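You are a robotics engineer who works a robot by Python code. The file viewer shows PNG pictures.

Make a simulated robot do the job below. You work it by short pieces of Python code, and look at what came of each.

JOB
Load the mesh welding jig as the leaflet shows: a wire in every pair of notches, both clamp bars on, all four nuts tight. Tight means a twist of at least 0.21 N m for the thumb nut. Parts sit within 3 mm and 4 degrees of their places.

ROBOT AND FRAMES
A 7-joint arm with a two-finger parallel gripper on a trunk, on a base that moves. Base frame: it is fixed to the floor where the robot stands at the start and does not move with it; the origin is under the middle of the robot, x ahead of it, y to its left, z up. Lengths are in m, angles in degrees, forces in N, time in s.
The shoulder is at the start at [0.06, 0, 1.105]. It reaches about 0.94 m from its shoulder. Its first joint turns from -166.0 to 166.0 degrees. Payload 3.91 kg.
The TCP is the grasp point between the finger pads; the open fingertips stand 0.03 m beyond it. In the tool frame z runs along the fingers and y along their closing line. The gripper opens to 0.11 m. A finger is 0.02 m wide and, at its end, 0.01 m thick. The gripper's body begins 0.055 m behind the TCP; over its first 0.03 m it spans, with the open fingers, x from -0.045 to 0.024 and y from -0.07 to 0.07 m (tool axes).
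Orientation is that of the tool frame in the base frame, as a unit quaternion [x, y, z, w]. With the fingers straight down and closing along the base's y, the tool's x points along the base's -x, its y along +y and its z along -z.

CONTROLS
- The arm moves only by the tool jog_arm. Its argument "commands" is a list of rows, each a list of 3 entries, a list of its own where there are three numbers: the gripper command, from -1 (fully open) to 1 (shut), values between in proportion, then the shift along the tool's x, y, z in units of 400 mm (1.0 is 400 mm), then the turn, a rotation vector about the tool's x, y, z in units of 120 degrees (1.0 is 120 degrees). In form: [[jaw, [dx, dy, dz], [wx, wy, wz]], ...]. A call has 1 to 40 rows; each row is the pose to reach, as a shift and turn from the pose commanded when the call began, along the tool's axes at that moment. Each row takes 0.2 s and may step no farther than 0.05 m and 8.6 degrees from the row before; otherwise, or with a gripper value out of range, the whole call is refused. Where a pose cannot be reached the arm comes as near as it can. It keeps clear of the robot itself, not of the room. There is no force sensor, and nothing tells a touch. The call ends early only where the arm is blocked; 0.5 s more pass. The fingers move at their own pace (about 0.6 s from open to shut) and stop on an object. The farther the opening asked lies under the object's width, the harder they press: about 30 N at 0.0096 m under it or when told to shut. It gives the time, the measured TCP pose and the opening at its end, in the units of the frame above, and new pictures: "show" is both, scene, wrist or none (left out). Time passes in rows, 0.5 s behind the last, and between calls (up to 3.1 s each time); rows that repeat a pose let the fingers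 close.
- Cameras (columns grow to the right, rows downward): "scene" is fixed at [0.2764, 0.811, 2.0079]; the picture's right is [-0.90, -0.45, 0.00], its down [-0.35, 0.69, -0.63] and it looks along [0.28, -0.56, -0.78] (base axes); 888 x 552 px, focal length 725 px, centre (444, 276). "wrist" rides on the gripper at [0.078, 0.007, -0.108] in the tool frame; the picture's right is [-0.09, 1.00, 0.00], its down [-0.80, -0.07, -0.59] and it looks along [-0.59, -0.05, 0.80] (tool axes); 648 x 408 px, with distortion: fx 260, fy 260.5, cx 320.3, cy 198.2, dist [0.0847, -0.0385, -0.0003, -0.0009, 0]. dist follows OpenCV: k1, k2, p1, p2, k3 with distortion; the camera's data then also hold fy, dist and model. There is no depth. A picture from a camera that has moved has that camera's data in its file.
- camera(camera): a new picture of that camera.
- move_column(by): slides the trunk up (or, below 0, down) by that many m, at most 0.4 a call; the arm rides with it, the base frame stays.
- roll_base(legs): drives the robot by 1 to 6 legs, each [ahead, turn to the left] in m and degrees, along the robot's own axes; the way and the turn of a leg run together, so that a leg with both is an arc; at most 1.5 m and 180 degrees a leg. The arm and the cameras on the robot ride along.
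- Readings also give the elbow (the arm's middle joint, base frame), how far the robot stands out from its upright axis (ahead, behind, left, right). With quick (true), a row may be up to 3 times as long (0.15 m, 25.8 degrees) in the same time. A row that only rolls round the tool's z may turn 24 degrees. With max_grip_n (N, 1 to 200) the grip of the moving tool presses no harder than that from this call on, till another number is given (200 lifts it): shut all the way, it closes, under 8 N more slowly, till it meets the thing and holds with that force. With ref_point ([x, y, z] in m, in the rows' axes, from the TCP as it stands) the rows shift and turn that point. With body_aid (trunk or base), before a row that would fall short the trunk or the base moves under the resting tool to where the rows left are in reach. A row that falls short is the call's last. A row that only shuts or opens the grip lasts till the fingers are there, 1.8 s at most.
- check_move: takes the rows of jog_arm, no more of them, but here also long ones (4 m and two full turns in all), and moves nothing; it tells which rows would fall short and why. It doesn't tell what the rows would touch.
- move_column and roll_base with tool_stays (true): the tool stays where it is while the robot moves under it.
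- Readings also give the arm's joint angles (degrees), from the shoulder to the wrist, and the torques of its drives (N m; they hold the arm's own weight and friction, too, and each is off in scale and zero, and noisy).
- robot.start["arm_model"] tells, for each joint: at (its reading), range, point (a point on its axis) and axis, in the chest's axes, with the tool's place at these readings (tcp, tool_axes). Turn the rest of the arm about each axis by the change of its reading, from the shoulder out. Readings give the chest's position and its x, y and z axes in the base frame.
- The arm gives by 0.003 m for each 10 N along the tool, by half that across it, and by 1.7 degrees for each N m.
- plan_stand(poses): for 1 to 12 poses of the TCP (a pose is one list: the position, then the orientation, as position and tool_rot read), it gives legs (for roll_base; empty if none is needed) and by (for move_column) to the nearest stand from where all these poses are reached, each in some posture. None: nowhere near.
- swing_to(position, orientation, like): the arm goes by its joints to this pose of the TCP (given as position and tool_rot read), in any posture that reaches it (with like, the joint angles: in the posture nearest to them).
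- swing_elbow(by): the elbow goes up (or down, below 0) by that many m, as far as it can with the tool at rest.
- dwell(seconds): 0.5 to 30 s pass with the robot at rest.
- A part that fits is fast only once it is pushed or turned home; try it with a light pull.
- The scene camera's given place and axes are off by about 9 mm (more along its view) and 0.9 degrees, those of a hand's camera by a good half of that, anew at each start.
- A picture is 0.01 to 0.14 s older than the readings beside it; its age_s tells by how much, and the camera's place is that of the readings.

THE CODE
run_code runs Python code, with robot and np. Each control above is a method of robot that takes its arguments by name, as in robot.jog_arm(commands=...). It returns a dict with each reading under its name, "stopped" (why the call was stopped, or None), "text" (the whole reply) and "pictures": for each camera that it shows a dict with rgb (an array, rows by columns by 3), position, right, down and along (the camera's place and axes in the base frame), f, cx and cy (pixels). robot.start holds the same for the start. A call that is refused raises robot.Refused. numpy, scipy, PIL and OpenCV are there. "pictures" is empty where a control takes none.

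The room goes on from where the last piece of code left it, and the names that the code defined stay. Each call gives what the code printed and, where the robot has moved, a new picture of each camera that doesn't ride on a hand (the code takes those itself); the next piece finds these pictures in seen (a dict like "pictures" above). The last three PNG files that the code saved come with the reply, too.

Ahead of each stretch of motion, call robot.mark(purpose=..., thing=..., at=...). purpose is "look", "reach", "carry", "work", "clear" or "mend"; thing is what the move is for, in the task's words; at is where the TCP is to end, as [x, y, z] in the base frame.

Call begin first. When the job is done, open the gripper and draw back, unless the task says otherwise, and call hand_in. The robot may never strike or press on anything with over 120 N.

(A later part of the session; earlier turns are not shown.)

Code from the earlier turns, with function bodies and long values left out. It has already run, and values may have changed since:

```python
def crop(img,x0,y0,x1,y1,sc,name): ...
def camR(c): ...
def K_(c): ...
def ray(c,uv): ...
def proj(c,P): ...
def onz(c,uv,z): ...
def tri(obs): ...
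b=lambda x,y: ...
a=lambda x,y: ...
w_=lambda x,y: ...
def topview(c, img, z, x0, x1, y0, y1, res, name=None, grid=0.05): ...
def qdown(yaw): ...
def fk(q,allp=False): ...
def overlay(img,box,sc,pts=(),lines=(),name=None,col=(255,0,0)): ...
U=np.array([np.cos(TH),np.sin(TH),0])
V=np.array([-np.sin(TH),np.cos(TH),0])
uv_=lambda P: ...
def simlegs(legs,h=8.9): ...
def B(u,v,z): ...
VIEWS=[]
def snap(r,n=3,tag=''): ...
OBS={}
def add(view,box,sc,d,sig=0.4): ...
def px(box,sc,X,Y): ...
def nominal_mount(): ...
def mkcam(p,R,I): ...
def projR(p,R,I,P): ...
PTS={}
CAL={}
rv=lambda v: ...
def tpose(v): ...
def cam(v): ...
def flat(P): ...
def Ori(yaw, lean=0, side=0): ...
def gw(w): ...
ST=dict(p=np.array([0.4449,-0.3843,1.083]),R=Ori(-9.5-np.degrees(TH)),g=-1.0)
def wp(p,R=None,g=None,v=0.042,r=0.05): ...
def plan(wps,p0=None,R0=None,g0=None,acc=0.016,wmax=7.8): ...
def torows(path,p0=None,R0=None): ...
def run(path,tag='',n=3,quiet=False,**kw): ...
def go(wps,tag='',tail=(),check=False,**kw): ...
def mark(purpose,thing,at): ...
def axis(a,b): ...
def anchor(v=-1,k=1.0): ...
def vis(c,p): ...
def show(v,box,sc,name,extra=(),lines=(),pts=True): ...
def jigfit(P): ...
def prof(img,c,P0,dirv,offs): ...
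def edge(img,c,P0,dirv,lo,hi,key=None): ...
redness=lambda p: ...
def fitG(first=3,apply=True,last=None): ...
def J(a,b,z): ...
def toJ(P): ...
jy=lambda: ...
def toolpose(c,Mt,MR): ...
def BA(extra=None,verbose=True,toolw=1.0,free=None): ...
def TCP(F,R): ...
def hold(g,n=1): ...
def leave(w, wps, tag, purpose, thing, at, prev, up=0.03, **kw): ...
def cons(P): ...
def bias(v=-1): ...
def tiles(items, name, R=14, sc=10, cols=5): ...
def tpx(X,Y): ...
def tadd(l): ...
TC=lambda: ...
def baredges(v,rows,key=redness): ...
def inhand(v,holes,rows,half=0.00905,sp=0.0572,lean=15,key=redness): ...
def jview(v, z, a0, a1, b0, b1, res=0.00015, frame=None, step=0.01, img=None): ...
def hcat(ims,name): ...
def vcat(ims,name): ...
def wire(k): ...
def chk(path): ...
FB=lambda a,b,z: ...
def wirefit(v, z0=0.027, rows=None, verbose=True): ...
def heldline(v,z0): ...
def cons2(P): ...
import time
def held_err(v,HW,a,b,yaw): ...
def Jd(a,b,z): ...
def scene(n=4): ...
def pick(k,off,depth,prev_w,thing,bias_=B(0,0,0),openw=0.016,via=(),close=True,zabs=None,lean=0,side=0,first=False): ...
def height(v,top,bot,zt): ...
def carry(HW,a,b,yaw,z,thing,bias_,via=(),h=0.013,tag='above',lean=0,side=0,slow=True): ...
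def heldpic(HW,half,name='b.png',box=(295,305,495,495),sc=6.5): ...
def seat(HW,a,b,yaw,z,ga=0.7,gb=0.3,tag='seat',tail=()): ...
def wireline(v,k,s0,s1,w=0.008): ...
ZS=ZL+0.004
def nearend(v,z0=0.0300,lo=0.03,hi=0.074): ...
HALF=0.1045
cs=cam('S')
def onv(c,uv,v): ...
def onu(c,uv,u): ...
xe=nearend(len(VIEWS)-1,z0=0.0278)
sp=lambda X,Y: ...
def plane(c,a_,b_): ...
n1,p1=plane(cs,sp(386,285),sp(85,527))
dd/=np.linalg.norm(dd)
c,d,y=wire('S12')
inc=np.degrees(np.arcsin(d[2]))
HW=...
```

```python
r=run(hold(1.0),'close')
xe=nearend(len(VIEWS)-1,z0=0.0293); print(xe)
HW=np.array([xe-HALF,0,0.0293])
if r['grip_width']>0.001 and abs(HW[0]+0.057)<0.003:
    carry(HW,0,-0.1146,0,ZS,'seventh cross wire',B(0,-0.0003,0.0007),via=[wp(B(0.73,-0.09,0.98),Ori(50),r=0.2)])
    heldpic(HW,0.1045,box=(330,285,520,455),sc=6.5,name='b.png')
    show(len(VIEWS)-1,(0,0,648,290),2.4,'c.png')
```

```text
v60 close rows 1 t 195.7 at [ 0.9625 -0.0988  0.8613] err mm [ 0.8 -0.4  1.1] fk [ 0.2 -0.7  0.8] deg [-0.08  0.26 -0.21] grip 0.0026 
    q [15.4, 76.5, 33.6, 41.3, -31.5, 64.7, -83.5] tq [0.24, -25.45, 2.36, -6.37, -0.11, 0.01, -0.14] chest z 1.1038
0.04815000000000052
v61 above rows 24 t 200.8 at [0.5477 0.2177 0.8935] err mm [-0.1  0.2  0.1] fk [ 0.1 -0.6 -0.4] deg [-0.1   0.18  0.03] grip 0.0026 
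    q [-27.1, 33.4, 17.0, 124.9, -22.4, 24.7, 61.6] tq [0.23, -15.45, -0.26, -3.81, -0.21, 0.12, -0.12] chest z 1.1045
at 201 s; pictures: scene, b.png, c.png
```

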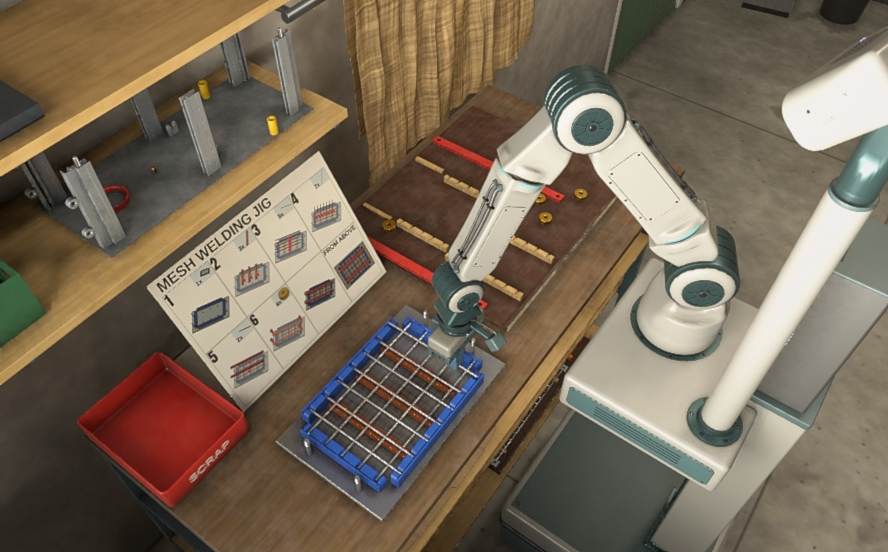

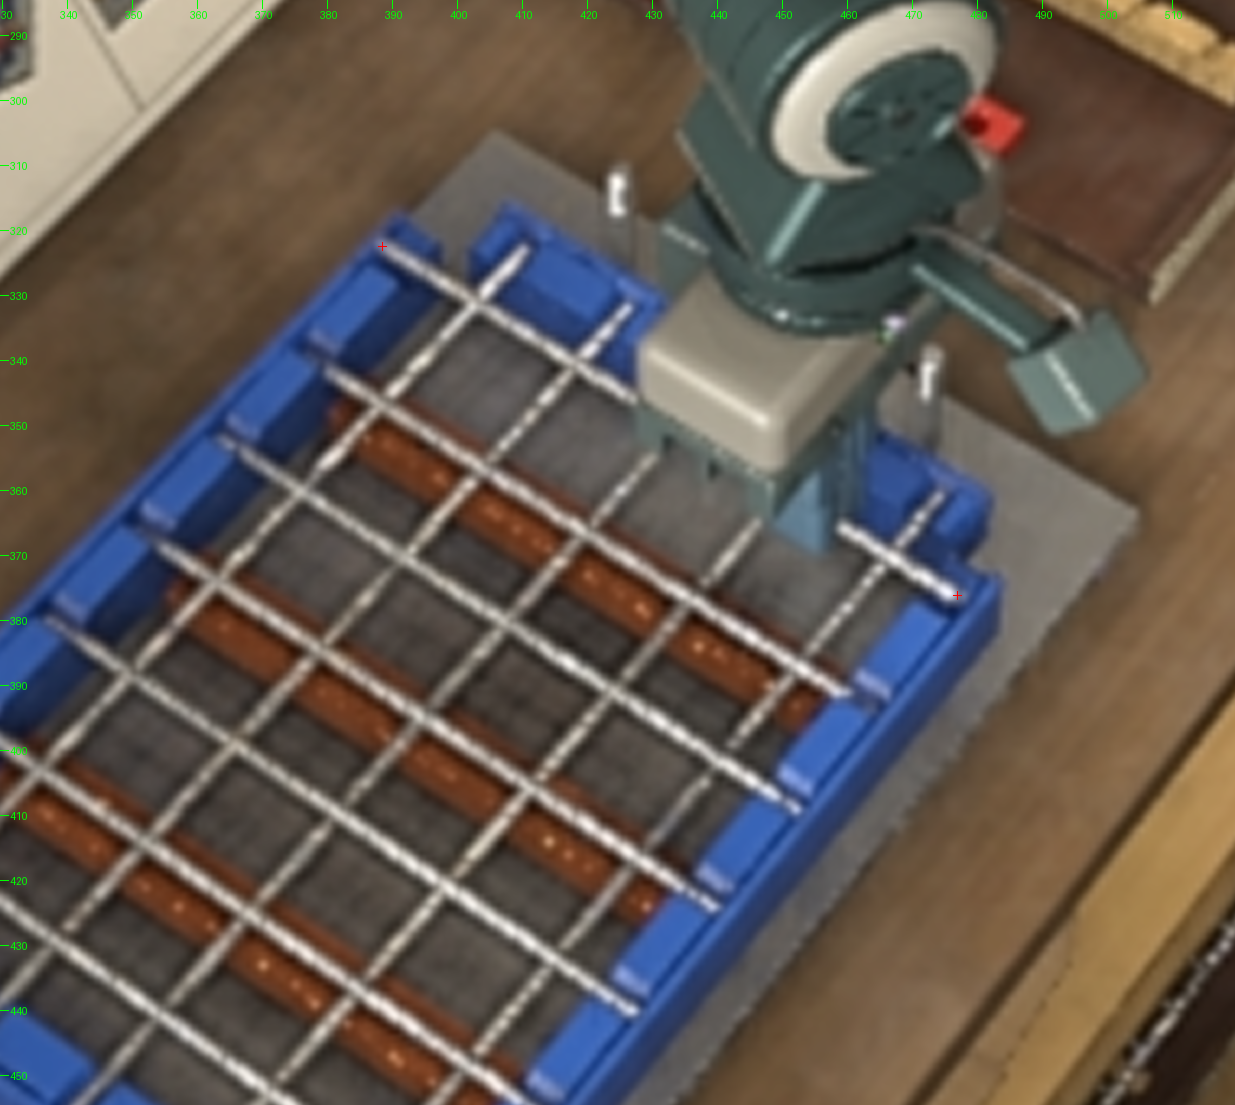

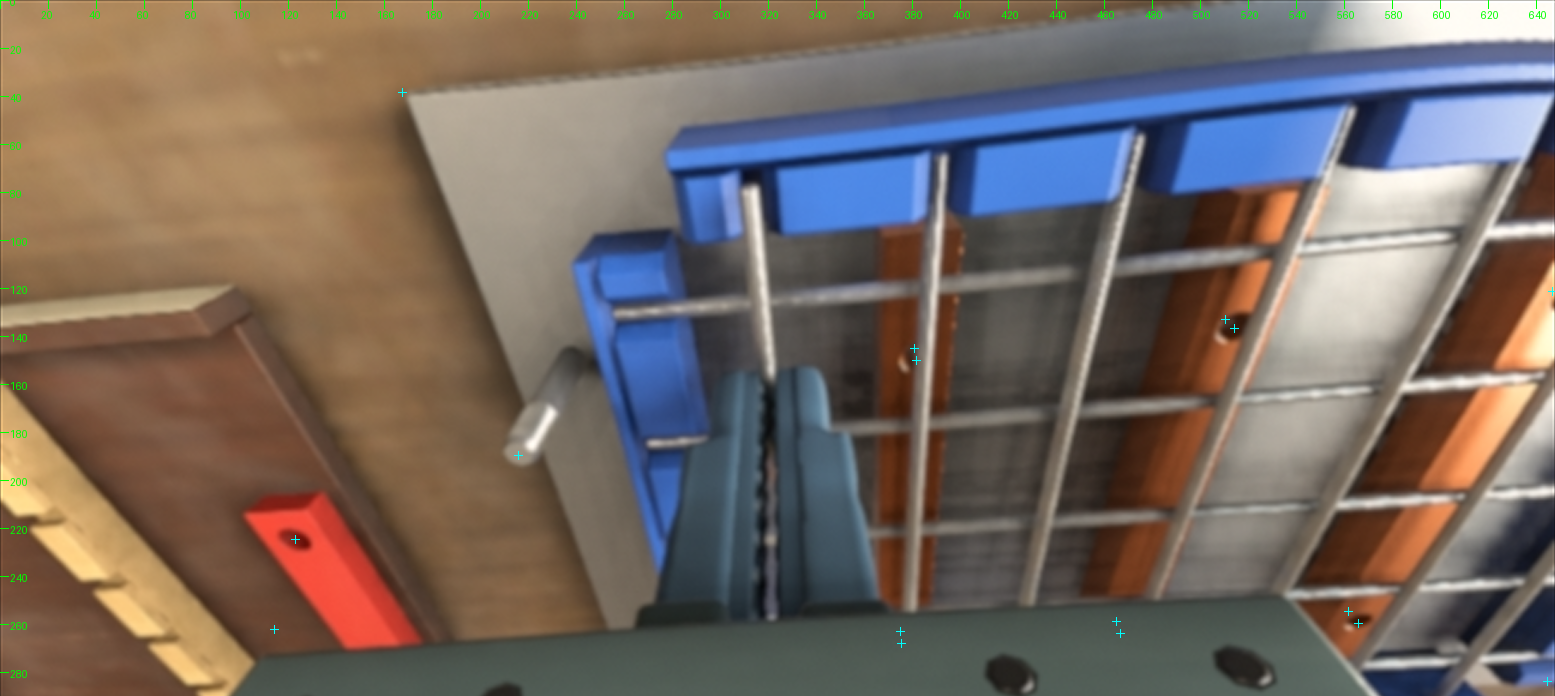

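```python
r=seat(HW,0,-0.1146,0,ZS+0.0005,ga=0.5,gb=0.5)
c,y,l=axis('R1n','R1f'); print(c,y,l)
R=Ori(y); gR=B(c[0],c[1],0.8607)-B(-0.0003,0,0.0005); p=ST['p']
path=hold(gw(0.012))+plan([wp(p+[0,0,0.085],r=0.055),wp(gR+[0,0,0.11],R,g=gw(0.034),r=0.07),wp(gR+[0,0,0.025],r=0.01),wp(gR,v=0.012)],g0=gw(0.012))
if chk(path):
    mark('reach','clamp bar',gR); r=run(path,'atR1'); v=len(VIEWS)-1
    show(v,(0,0,648,290),2.4,'a.png')
    SM=scene(6); overlay(SM,(275,300,505,500),6,name='c.png')
```

```text
held at [-0.0002 -0.1142  0.864 ] yaw err 0.03
v62 seat rows 3 t 201.9 at [0.5486 0.2175 0.8813] err mm [ 0.7  0.2 -0.4] fk [ 1.  -0.6 -1. ] deg [-0.11  0.17  0.07] grip 0.0026 
    q [-28.1, 35.1, 15.7, 124.7, -23.2, 23.1, 62.3] tq [0.05, -14.63, -0.59, -3.98, -0.09, 0.2, -0.09] chest z 1.1045
now at [ 0.0007 -0.1143  0.8518]
[ 0.7996 -0.3154  0.8369] -0.14850079232862048 0.342114988832754
v63 atR1 rows 24 t 207.2 at [ 0.7988 -0.315   0.8616] err mm [-1.1  0.4  1.4] fk [-2.7  0.9  1.8] deg [-0.04  0.19 -0.03] grip 0.0334 
    q [33.7, 57.7, 14.6, 76.9, -16.9, 47.7, -14.6] tq [0.82, -23.29, 0.4, -6.38, -0.17, 0.09, -0.12] chest z 1.1047
at 207 s; pictures: scene, a.png, c.png
```

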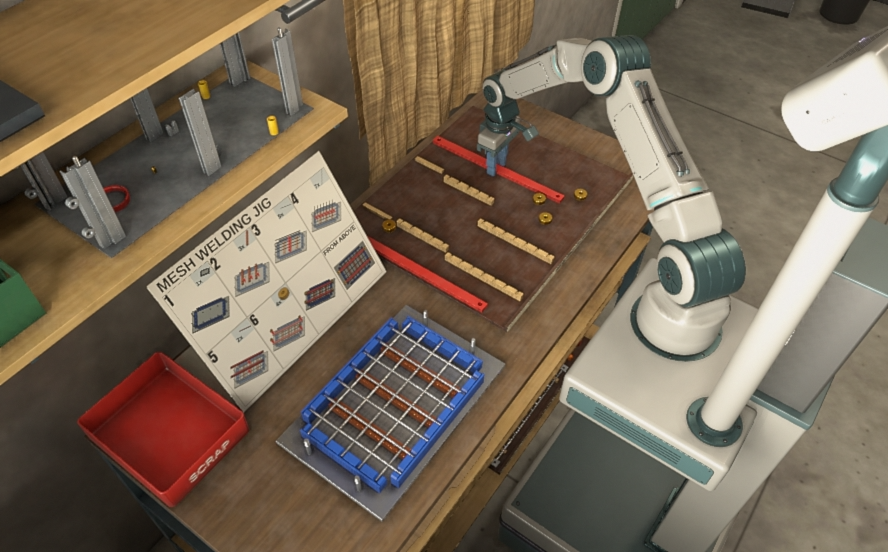

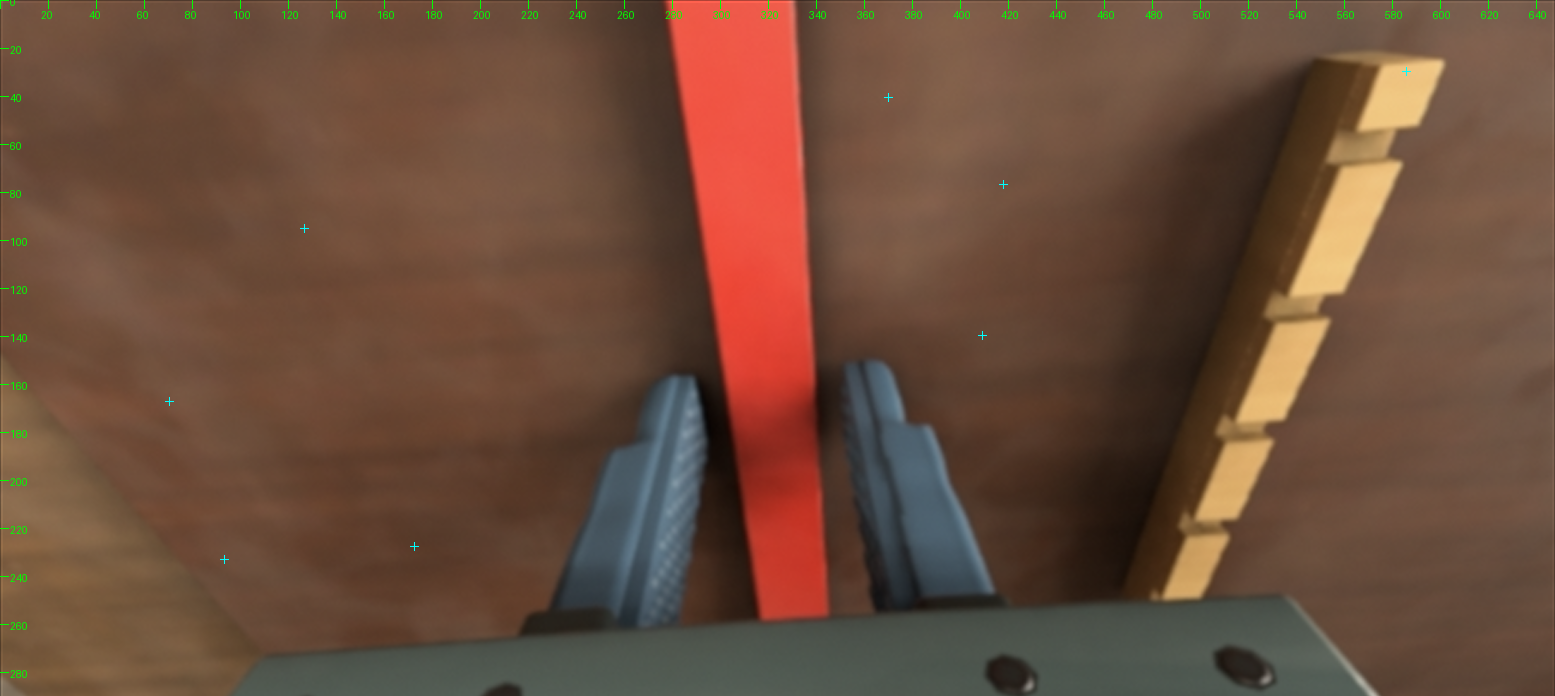

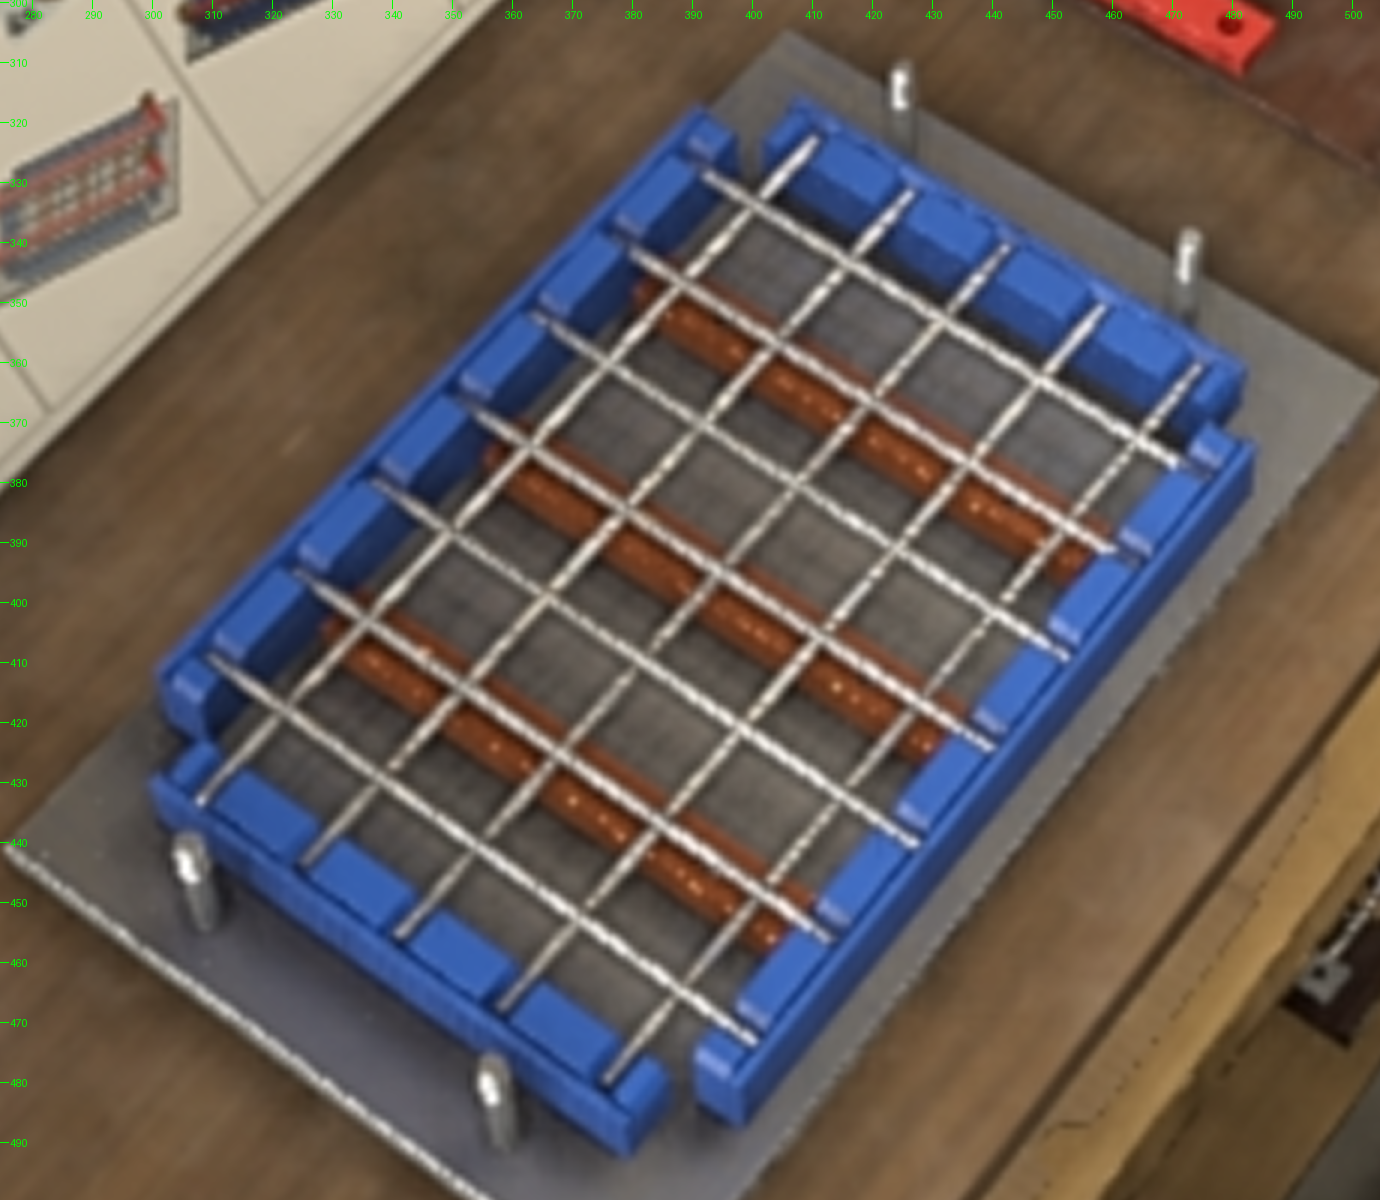

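```python
k1=onz(cam(63),(575.5,26),0.8432); k2=onz(cam(63),(602,24.5),0.8432); k3=onz(cam(63),(530.5,182),0.8432); print(uv_(k1),uv_(k2),uv_(k3))
tiles([(v,k,n) for n,k in (('k1',k1),('k2',k2)) for v in (63,51,2,3,14)]+[(v,k3,'k3') for v in (63,51,14,19,55)]+[(19,k1,'k1'),(19,k2,'k2'),(51,PTS['S5n'],'S5n'),(51,PTS['S11r'],'S11r'),(23,PTS['S5n'],'S5n')],'a.png')
```

```text
[ 0.7409 -0.215   0.8432] [ 0.7411 -0.2051  0.8432] [ 0.8108 -0.2057  0.8432]
at 207 s; pictures: a.png
```

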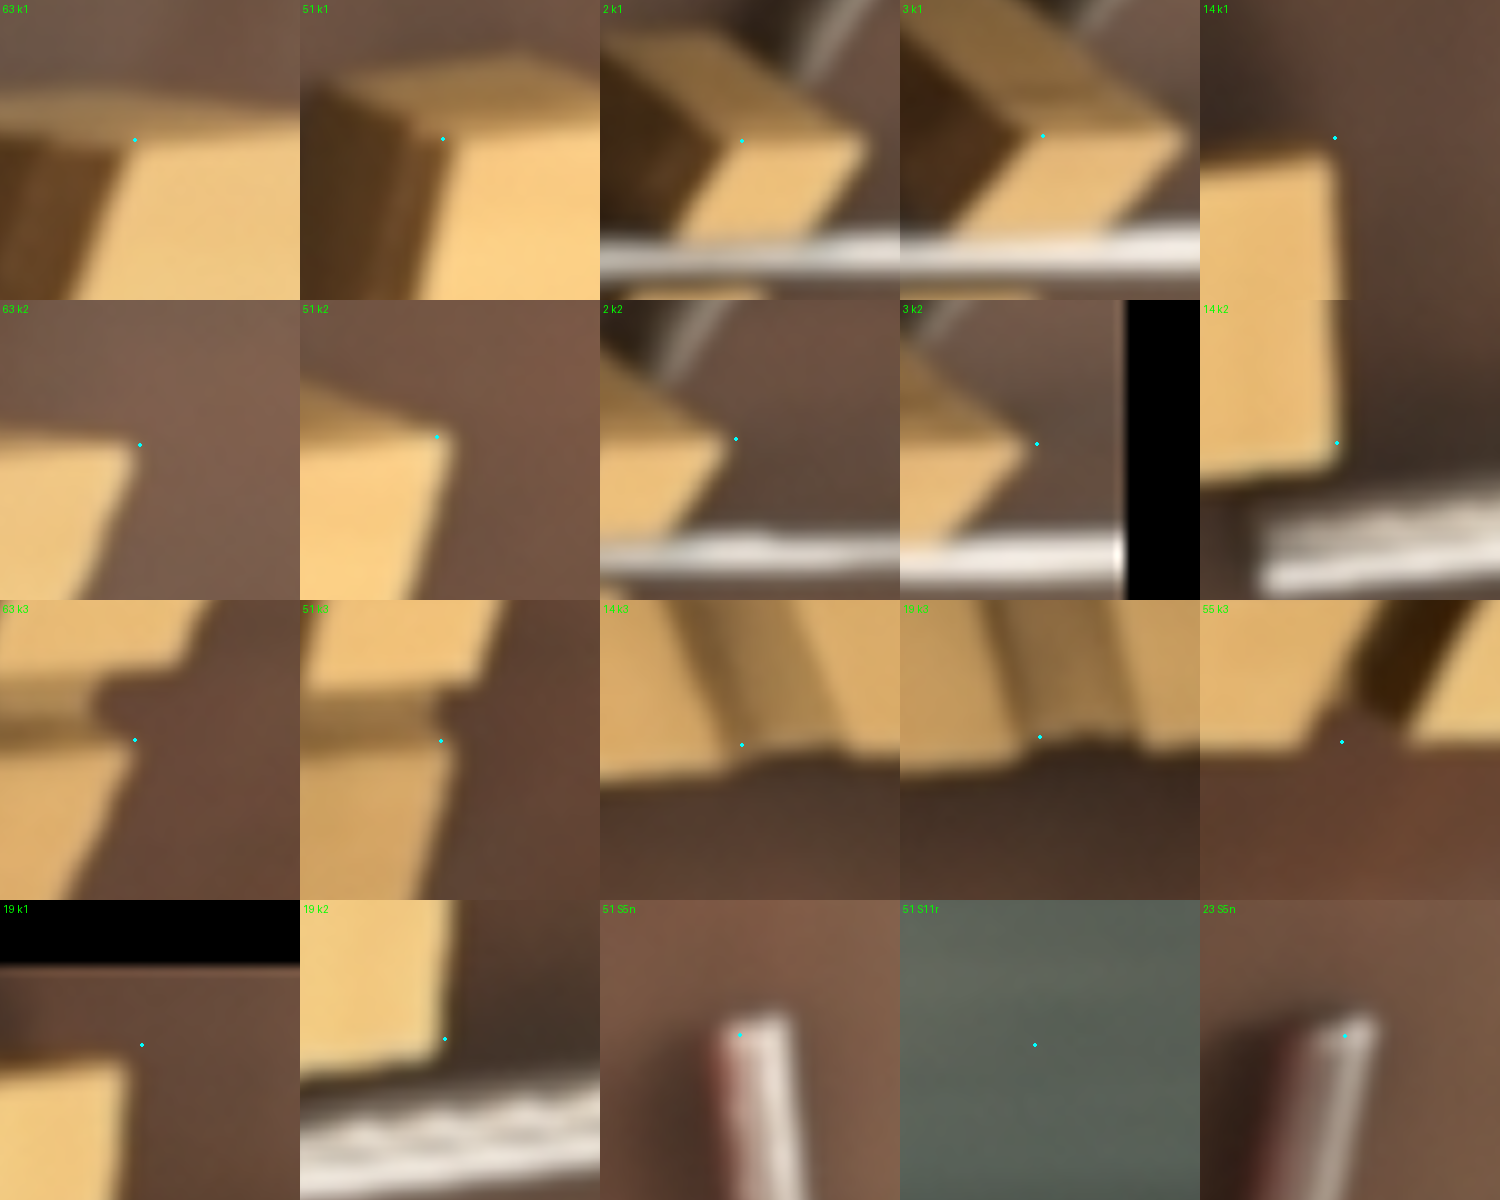

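```python
tadd([(133,145,0.4),(457,142,0.4),(739,143,0.4),(1037,135,0.4),(1331,151,0.4),(138,446,0.4),(455,433,0.4),(732,440,0.4),(1036,443,0.4),(1340,465,0.4),
      (138,746,0.5),(457,748,0.5),(728,770,0.6),(1020,763,0.6),(1304,751,0.5),(128,1060,0.4),(438,1057,0.4),(752,1025,0.6),(1340,1030,0.8)])
tiles([(v,PTS[k],k) for v in (61,57,53) for k in ('snr','R2n','B2jn','B1jn','B3jn')]+[(49,PTS['snr'],'snr'),(49,PTS['B3jn'],'B3jn'),(45,PTS['snl'],'snl'),(45,PTS['B3jn'],'B3jn'),(45,PTS['B2jn'],'B2jn')],'a.png')
```

```text
at 207 s; pictures: a.png
```

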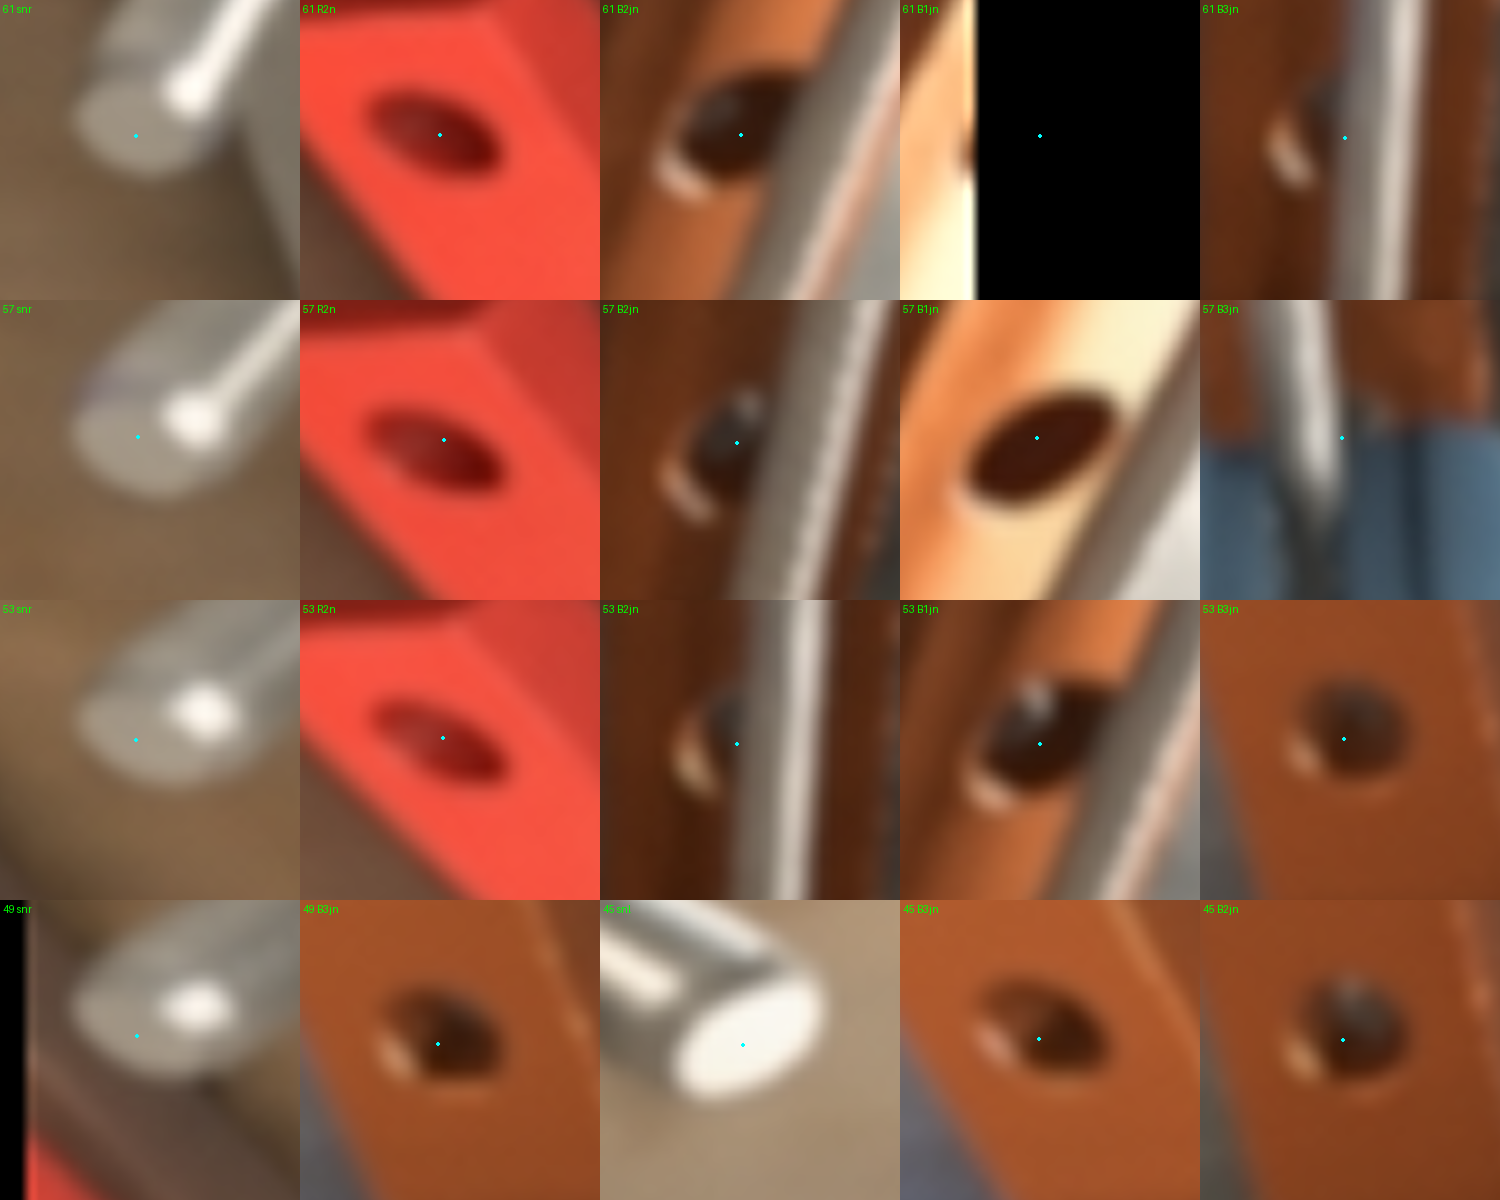

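```python
tadd([(139,130,0.5),(432,136,0.3),(738,131,0.6),(143,447,0.6),(434,452,0.3),(1037,452,0.4),(150,738,0.7),(439,743,0.3),(1046,744,0.6),(1349,734,0.4),(146,1027,0.7),(440,1039,0.4),(749,1037,0.3),(1042,1034,0.4),(1347,1034,0.4)])
t0=time.time(); names=BA(cons2); print(time.time()-t0)
for k in ('snl','snr','sfl','sfr'): print(k,toJ(PTS[k]),CAL['sd'][k])
c,y,l=axis('R1n','R1f'); print(c,y,l,uv_(PTS['R2n']))
p,R=tpose(63); HR=R.T@((PTS['R1n']+PTS['R1f'])/2-p); print(HR,uv_(p),uv_(bias(63)))
```

```text
cost 50.522544579267716 n 711 351
mount [ 0.0011 -4.0851  7.1346 -7.2454 -4.5861  1.8514] [0.2039 0.2453 0.3642 1.1686 0.8294 0.6814] -> [ 0.0761  0.0067 -0.1003]
scene [ 6.2808 -4.809  -6.7513 10.0792  4.9289 -6.7011]
0 rms 0.32 [] [-0.4 -0.5  0.3 -0.8 -0.   1.1]
1 rms 0.35 [('S6f', [0.0, -1.0])] [ 0.2  0.5 -0.2  0.3  0.4 -0. ]
2 rms 0.23 [] [ 0.5  0.5 -0.3  0.  -0.3  0.2]
3 rms 0.25 [] [-0.2 -0.2 -0.   0.3  0.3  0.6]
4 rms 0.26 [] [-0.4  0.5 -0.1  0.1  0.2 -0.3]
5 rms 0.09 [] [ 0.3  0.3 -0.  -0.1 -0.1 -0.4]
6 rms 0.18 [] [ 0.2 -0.3 -0.1  0.2 -0.2 -0.4]
7 rms 0.09 [] [-0.  -0.1  0.2  0.  -0.  -0.6]
8 rms 0.08 [] [-0.2  0.3 -0.2 -0.2  0.   0.1]
9 rms 0.23 [] [ 0.5 -0.  -0.1  0.  -0.9 -0.2]
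10 rms 0.14 [] [-0.3 -0.1 -0.2 -0.2  0.5 -0.6]
12 rms 0.44 [('Pfr', [-1.5, 0.5])] [-0.6  0.3  0.   0.8  0.  -0.6]
13 rms 0.08 [] [-0.4  0.2  0.2 -0.  -0.1  0.3]
14 rms 0.24 [] [ 0.4 -0.2 -0.1 -0.1 -0.1 -0.5]
16 rms 0.16 [] [ 0.1 -0.2  0.  -0.   0.2  0. ]
19 rms 0.13 [] [-0.4  0.1  0.1 -0.2  0.1  0.6]
23 rms 0.18 [] [ 0.   0.2  0.1 -0.1  0.   0. ]
37 rms 0.09 [] [-0.2 -0.   0.   0.2 -0.2  0.7]
38 rms 0.09 [] [ 0.  -0.1  0.2  0.4  0.1 -0.2]
39 rms 0.11 [] [ 0.1 -0.1  0.1  0.3 -0.   0.1]
41 rms 0.06 [] [ 0.8 -0.1 -0.5 -0.6 -0.1  0.7]
45 rms 0.06 [] [ 0.2 -0.3  0.1  0.  -0.1  0.3]
49 rms 0.10 [] [ 0.1 -0.1  0.2  0.3 -0.  -0.1]
51 rms 0.10 [] [ 0.  -0.4  0.1  0.1 -0.1 -0.1]
53 rms 0.15 [] [-0.  -0.3  0.  -0.1  0.1  0.3]
55 rms 0.03 [] [ 0.   0.1  0.  -0.  -0.   0.1]
57 rms 0.07 [] [-0.5  0.1 -0.4 -0.1  0.3 -0.5]
61 rms 0.05 [] [ 0.1  0.1  0.2 -0.1 -0.1 -0.1]
63 rms 0.16 [] [ 0.  -0.1  0.3 -0.3  0.   0.1]
S rms 0.25 [] 
tool [[0.3, -0.0], [0.2, 0.5], [-0.1, -0.2], [-0.4, 0.0], [0.9, 0.1], [0.9, 0.1], [-0.9, -0.3], [-0.4, 0.5]]
jig [ 0.6047  0.3316  0.0571  0.0763  0.0569  0.171   0.1219  0.1898 -0.    ] -0.30221000001124876 z pin/stud/plate 0.8407712034630102 0.8784200131265257 0.8296092050753057 wire 0.8296618963138794 bar 0.8424040645193184
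12.976926803588867
snl [-0.0569  0.1711  0.8784] [0.3022 0.327  0.5196]
snr [-0.0569 -0.1709  0.878 ] [0.3034 0.3589 0.4754]
sfl [0.057  0.1709 0.8779] [0.4401 0.3336 0.5274]
sfr [ 0.0569 -0.171   0.8778] [0.4022 0.3752 0.5122]
[ 0.7994 -0.3155  0.8371] -0.15713301702836283 0.34200900977641135 [0.5996 0.0555 0.8373]
[-0.0006 -0.0004  0.0248] [ 0.7989 -0.3151  0.8619] [-0.001   0.0003  0.0017]
at 207 s; pictures: none, as the robot has not moved
```

```python
r=run(hold(1.0),'closeR1'); vc=len(VIEWS)-1
HR=np.array([-0.0005,0,0.0248])
if 0.017<r['grip_width']<0.022:
    g=ST['p'].copy(); R2=Ori(90+jy()); t=J(0.0569,0,0.8941)-R2@HR-B(0.0005,-0.0003,0.0005)
    mark('carry','clamp bar',t-[0,0,0.03])
    r=go([wp(g+[0,0,0.015],v=0.008,r=0.005),wp(g+[0,0,0.10],r=0.06,v=0.034),wp(B(0.68,-0.07,0.985),Ori(52),r=0.2,v=0.036),wp(t+[0,0,0.065],R2,r=0.05,v=0.036),wp(t+[0,0,0.017],r=0.01,v=0.03),wp(t,v=0.009)],'aboveStudsF',check=True)
    v=len(VIEWS)-1; show(v,(0,0,648,290),2.4,'a.png')
    SH=scene(8); p,R=tpose(v); cw=p+R@HR
    print(toJ(cw),toJ(cw+0.171*R[:,0]),toJ(cw-0.171*R[:,0]))
    ims=[]
    for s,k in ((1,'sfr'),(-1,'sfl')):
        h=proj(cam('S'),cw+s*0.171*R[:,0]); b0=np.round(h-[18,15]).astype(int)
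        ims.append(overlay(SH,(b0[0],b0[1],b0[0]+36,b0[1]+40),18,pts=[h,proj(cam('S'),PTS[k])],col=(0,255,255))); print(b0,h)
    hcat(ims,'b.png')
```

```text
v64 closeR1 rows 1 t 207.8 at [ 0.7987 -0.315   0.8617] err mm [-1.2  0.5  1.5] fk [-2.8  1.   1.9] deg [-0.04  0.18 -0.03] grip 0.0198 
    q [33.7, 57.7, 14.6, 76.9, -16.9, 47.7, -14.6] tq [0.44, -23.17, 0.39, -6.04, -0.23, 0.12, -0.11] chest z 1.1047
v65 aboveStudsF rows 30 t 214.1 at [0.6598 0.3309 0.9177] err mm [-1.2 -0.1 -0.7] fk [-1.8  0.3 -0.7] deg [ 0.33  0.05 -0.05] grip 0.0198 
    q [-18.3, 50.6, 36.8, 91.7, -36.7, 50.1, -21.1] tq [0.16, -20.63, 3.69, -6.21, -0.28, 0.09, -0.08] chest z 1.1048
[0.0551 0.0003 0.893 ] [ 0.055  -0.1707  0.892 ] [0.0553 0.1713 0.8939]
[408 292] [425.7436 307.0903]
[287 421] [305.1125 436.024 ]
at 214 s; pictures: scene, a.png, b.png
```

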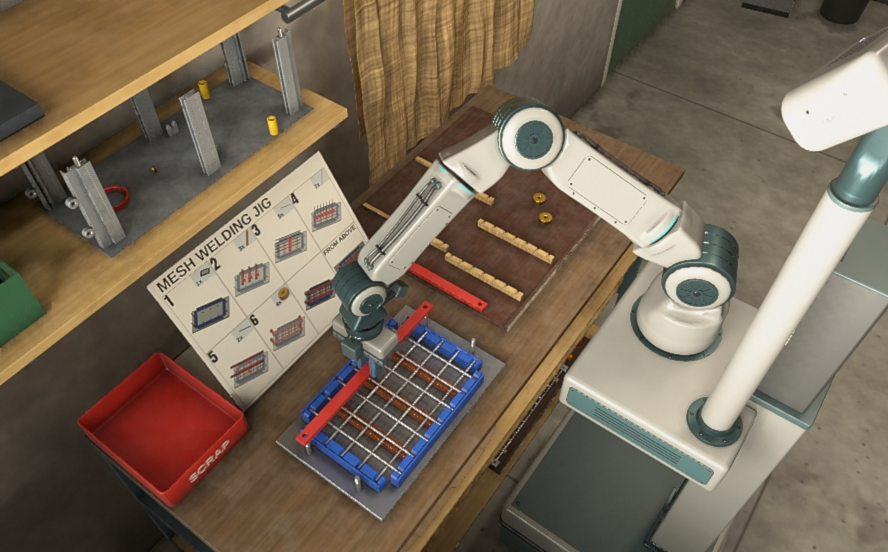

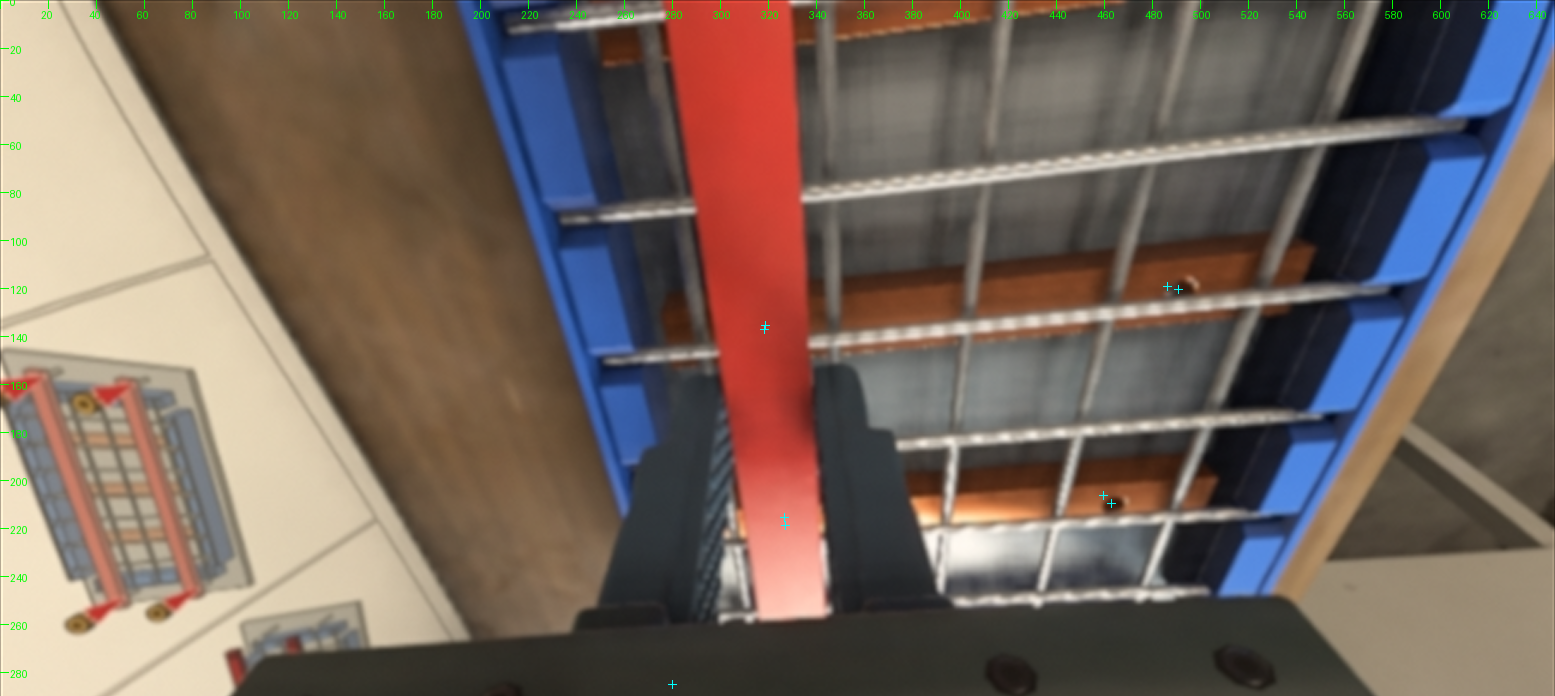

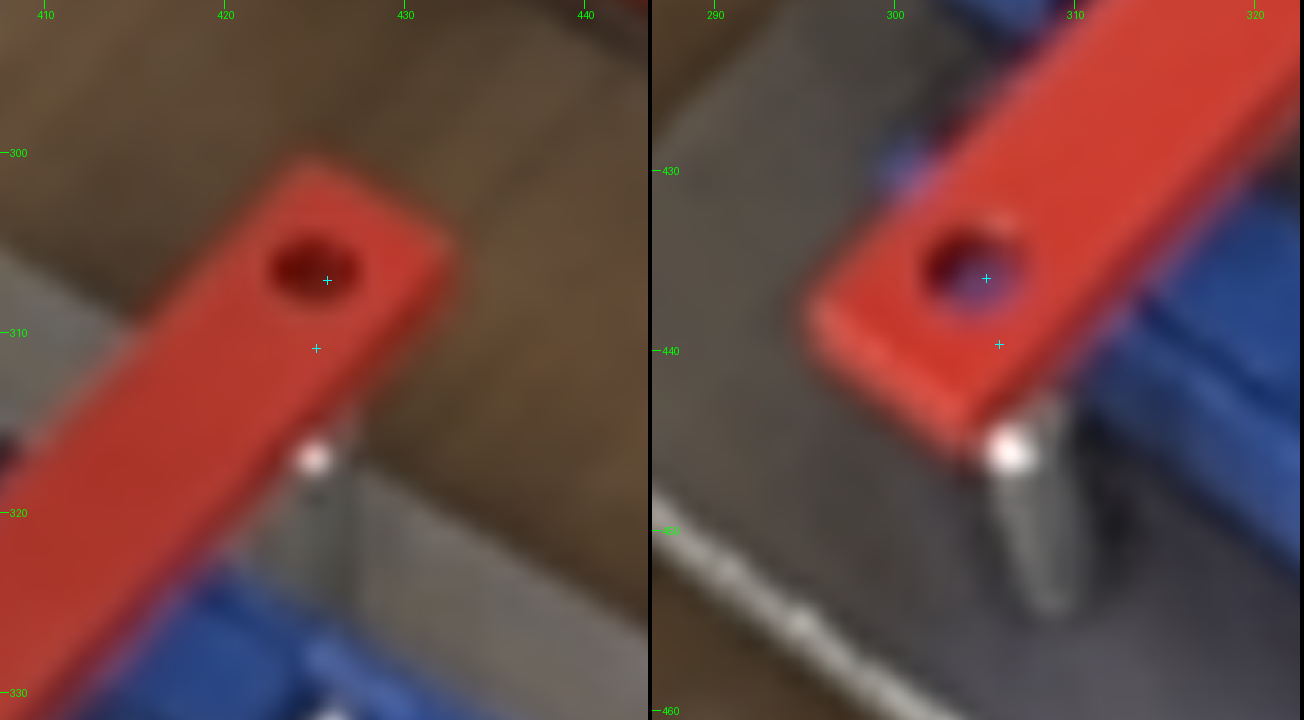

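```python
cs=cam('S')
print(toJ(onz(cs,px((408,292),18,314,270),0.8922)),toJ(onz(cs,px((287,421),18,320,271),0.8937)))
for k in ('sfr','sfl','snr','snl'): print(k,toJ(onz(cs,OBS[('S',k)][0],0.8782)))
z=0.8592
vcat([jview(v,z,0.085,0.118,-0.085,0.055,res=0.0001) for v in (65,16)]+[jview(v,z,-0.118,-0.085,-0.085,0.055,res=0.0001) for v in (65,49)],'a.png')
jview(65,0.8458,-0.1,0.1,-0.085,0.095,res=0.00015).save('b.png')
```

```text
[ 0.0569 -0.1708  0.8922] [0.057  0.1714 0.8937]
sfr [ 0.0574 -0.172   0.8782]
sfl [0.057  0.1708 0.8782]
snr [-0.0562 -0.1721  0.8782]
snl [-0.0563  0.1703  0.8782]
at 214 s; pictures: a.png, b.png
```

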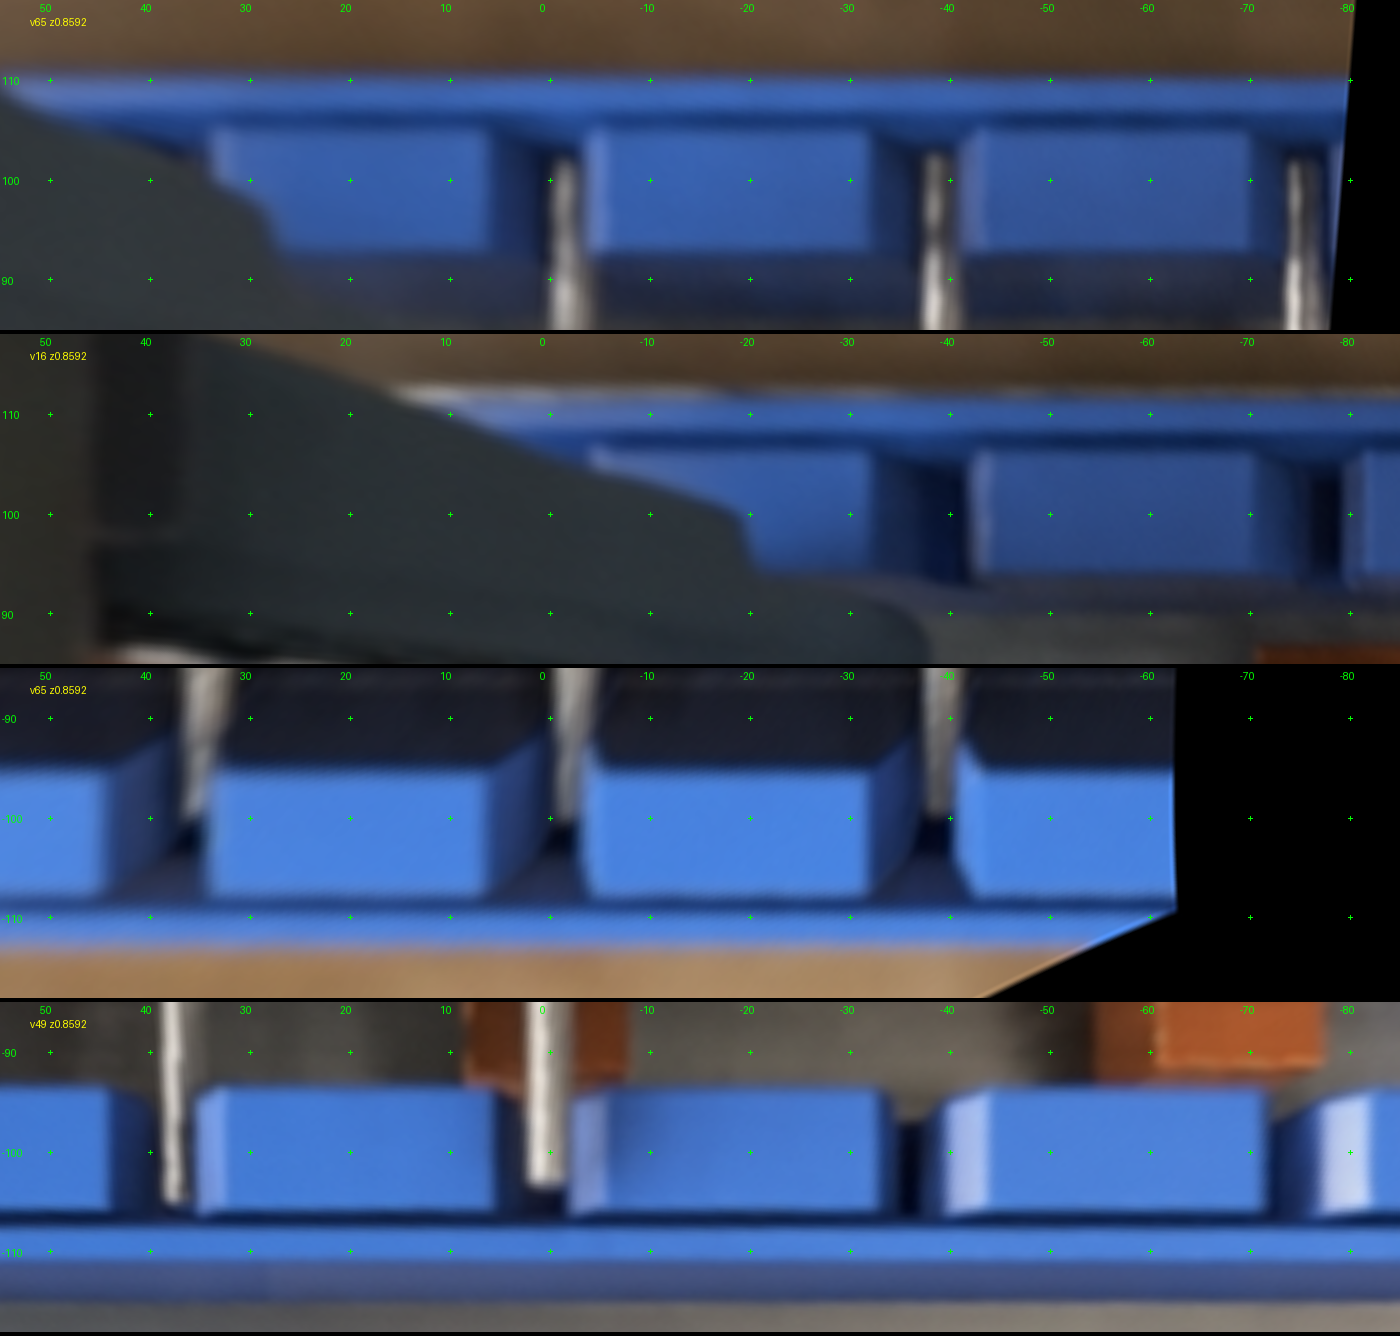

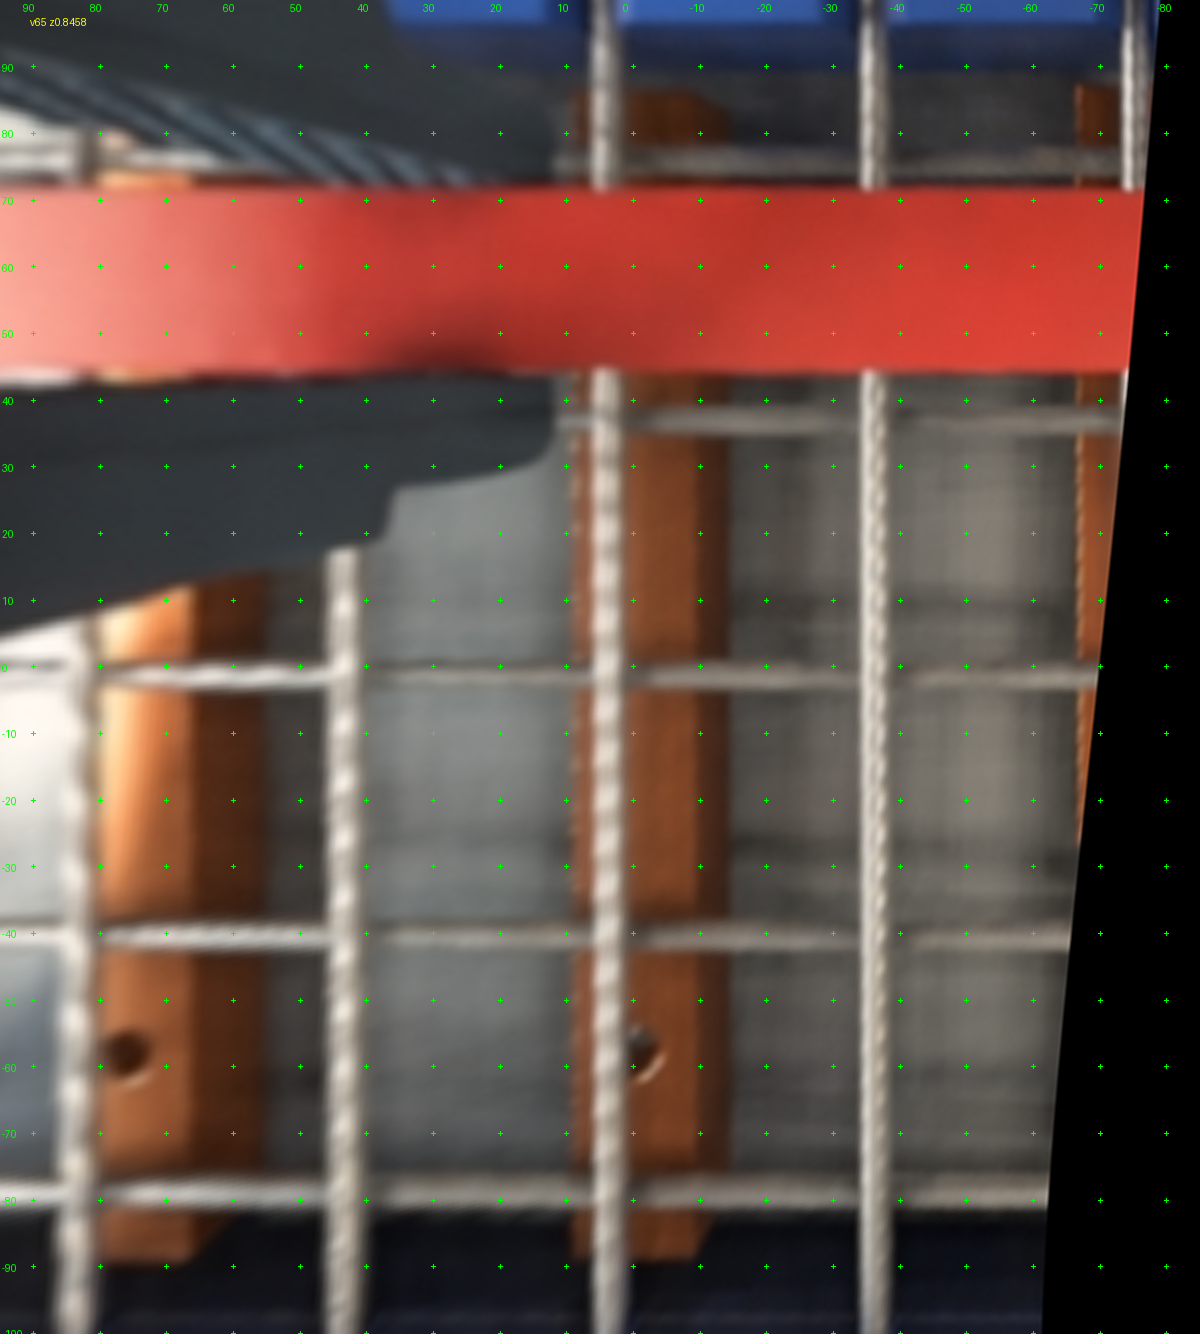

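```python
p=ST['p']; R=rv(U*np.radians(-0.2))@ST['R']
r=go([wp(p+B(0.0001,0,-0.011),R,v=0.004,r=0.002),wp(p+B(0.0001,0,-0.029),v=0.007)],'seatR1'); VIEWS[-1]['contact']=True
v=len(VIEWS)-1; p,R=tpose(v); print(toJ(p+R@HR))
overlay(scene(),(275,290,505,500),6,name='c.png')
```

```text
v66 seatR1 rows 6 t 215.7 at [0.661  0.3307 0.89  ] err mm [-0.2 -0.4  0.6] fk [-0.7  0.6  0.7] deg [ 0.07  0.07 -0.02] grip 0.0198 
    q [-18.9, 53.7, 36.1, 91.2, -39.4, 48.6, -19.5] tq [0.86, -20.87, 3.72, -5.28, -0.25, 0.08, -0.16] chest z 1.1053
[ 0.0563 -0.0001  0.8652]
at 216 s; pictures: scene, c.png
```

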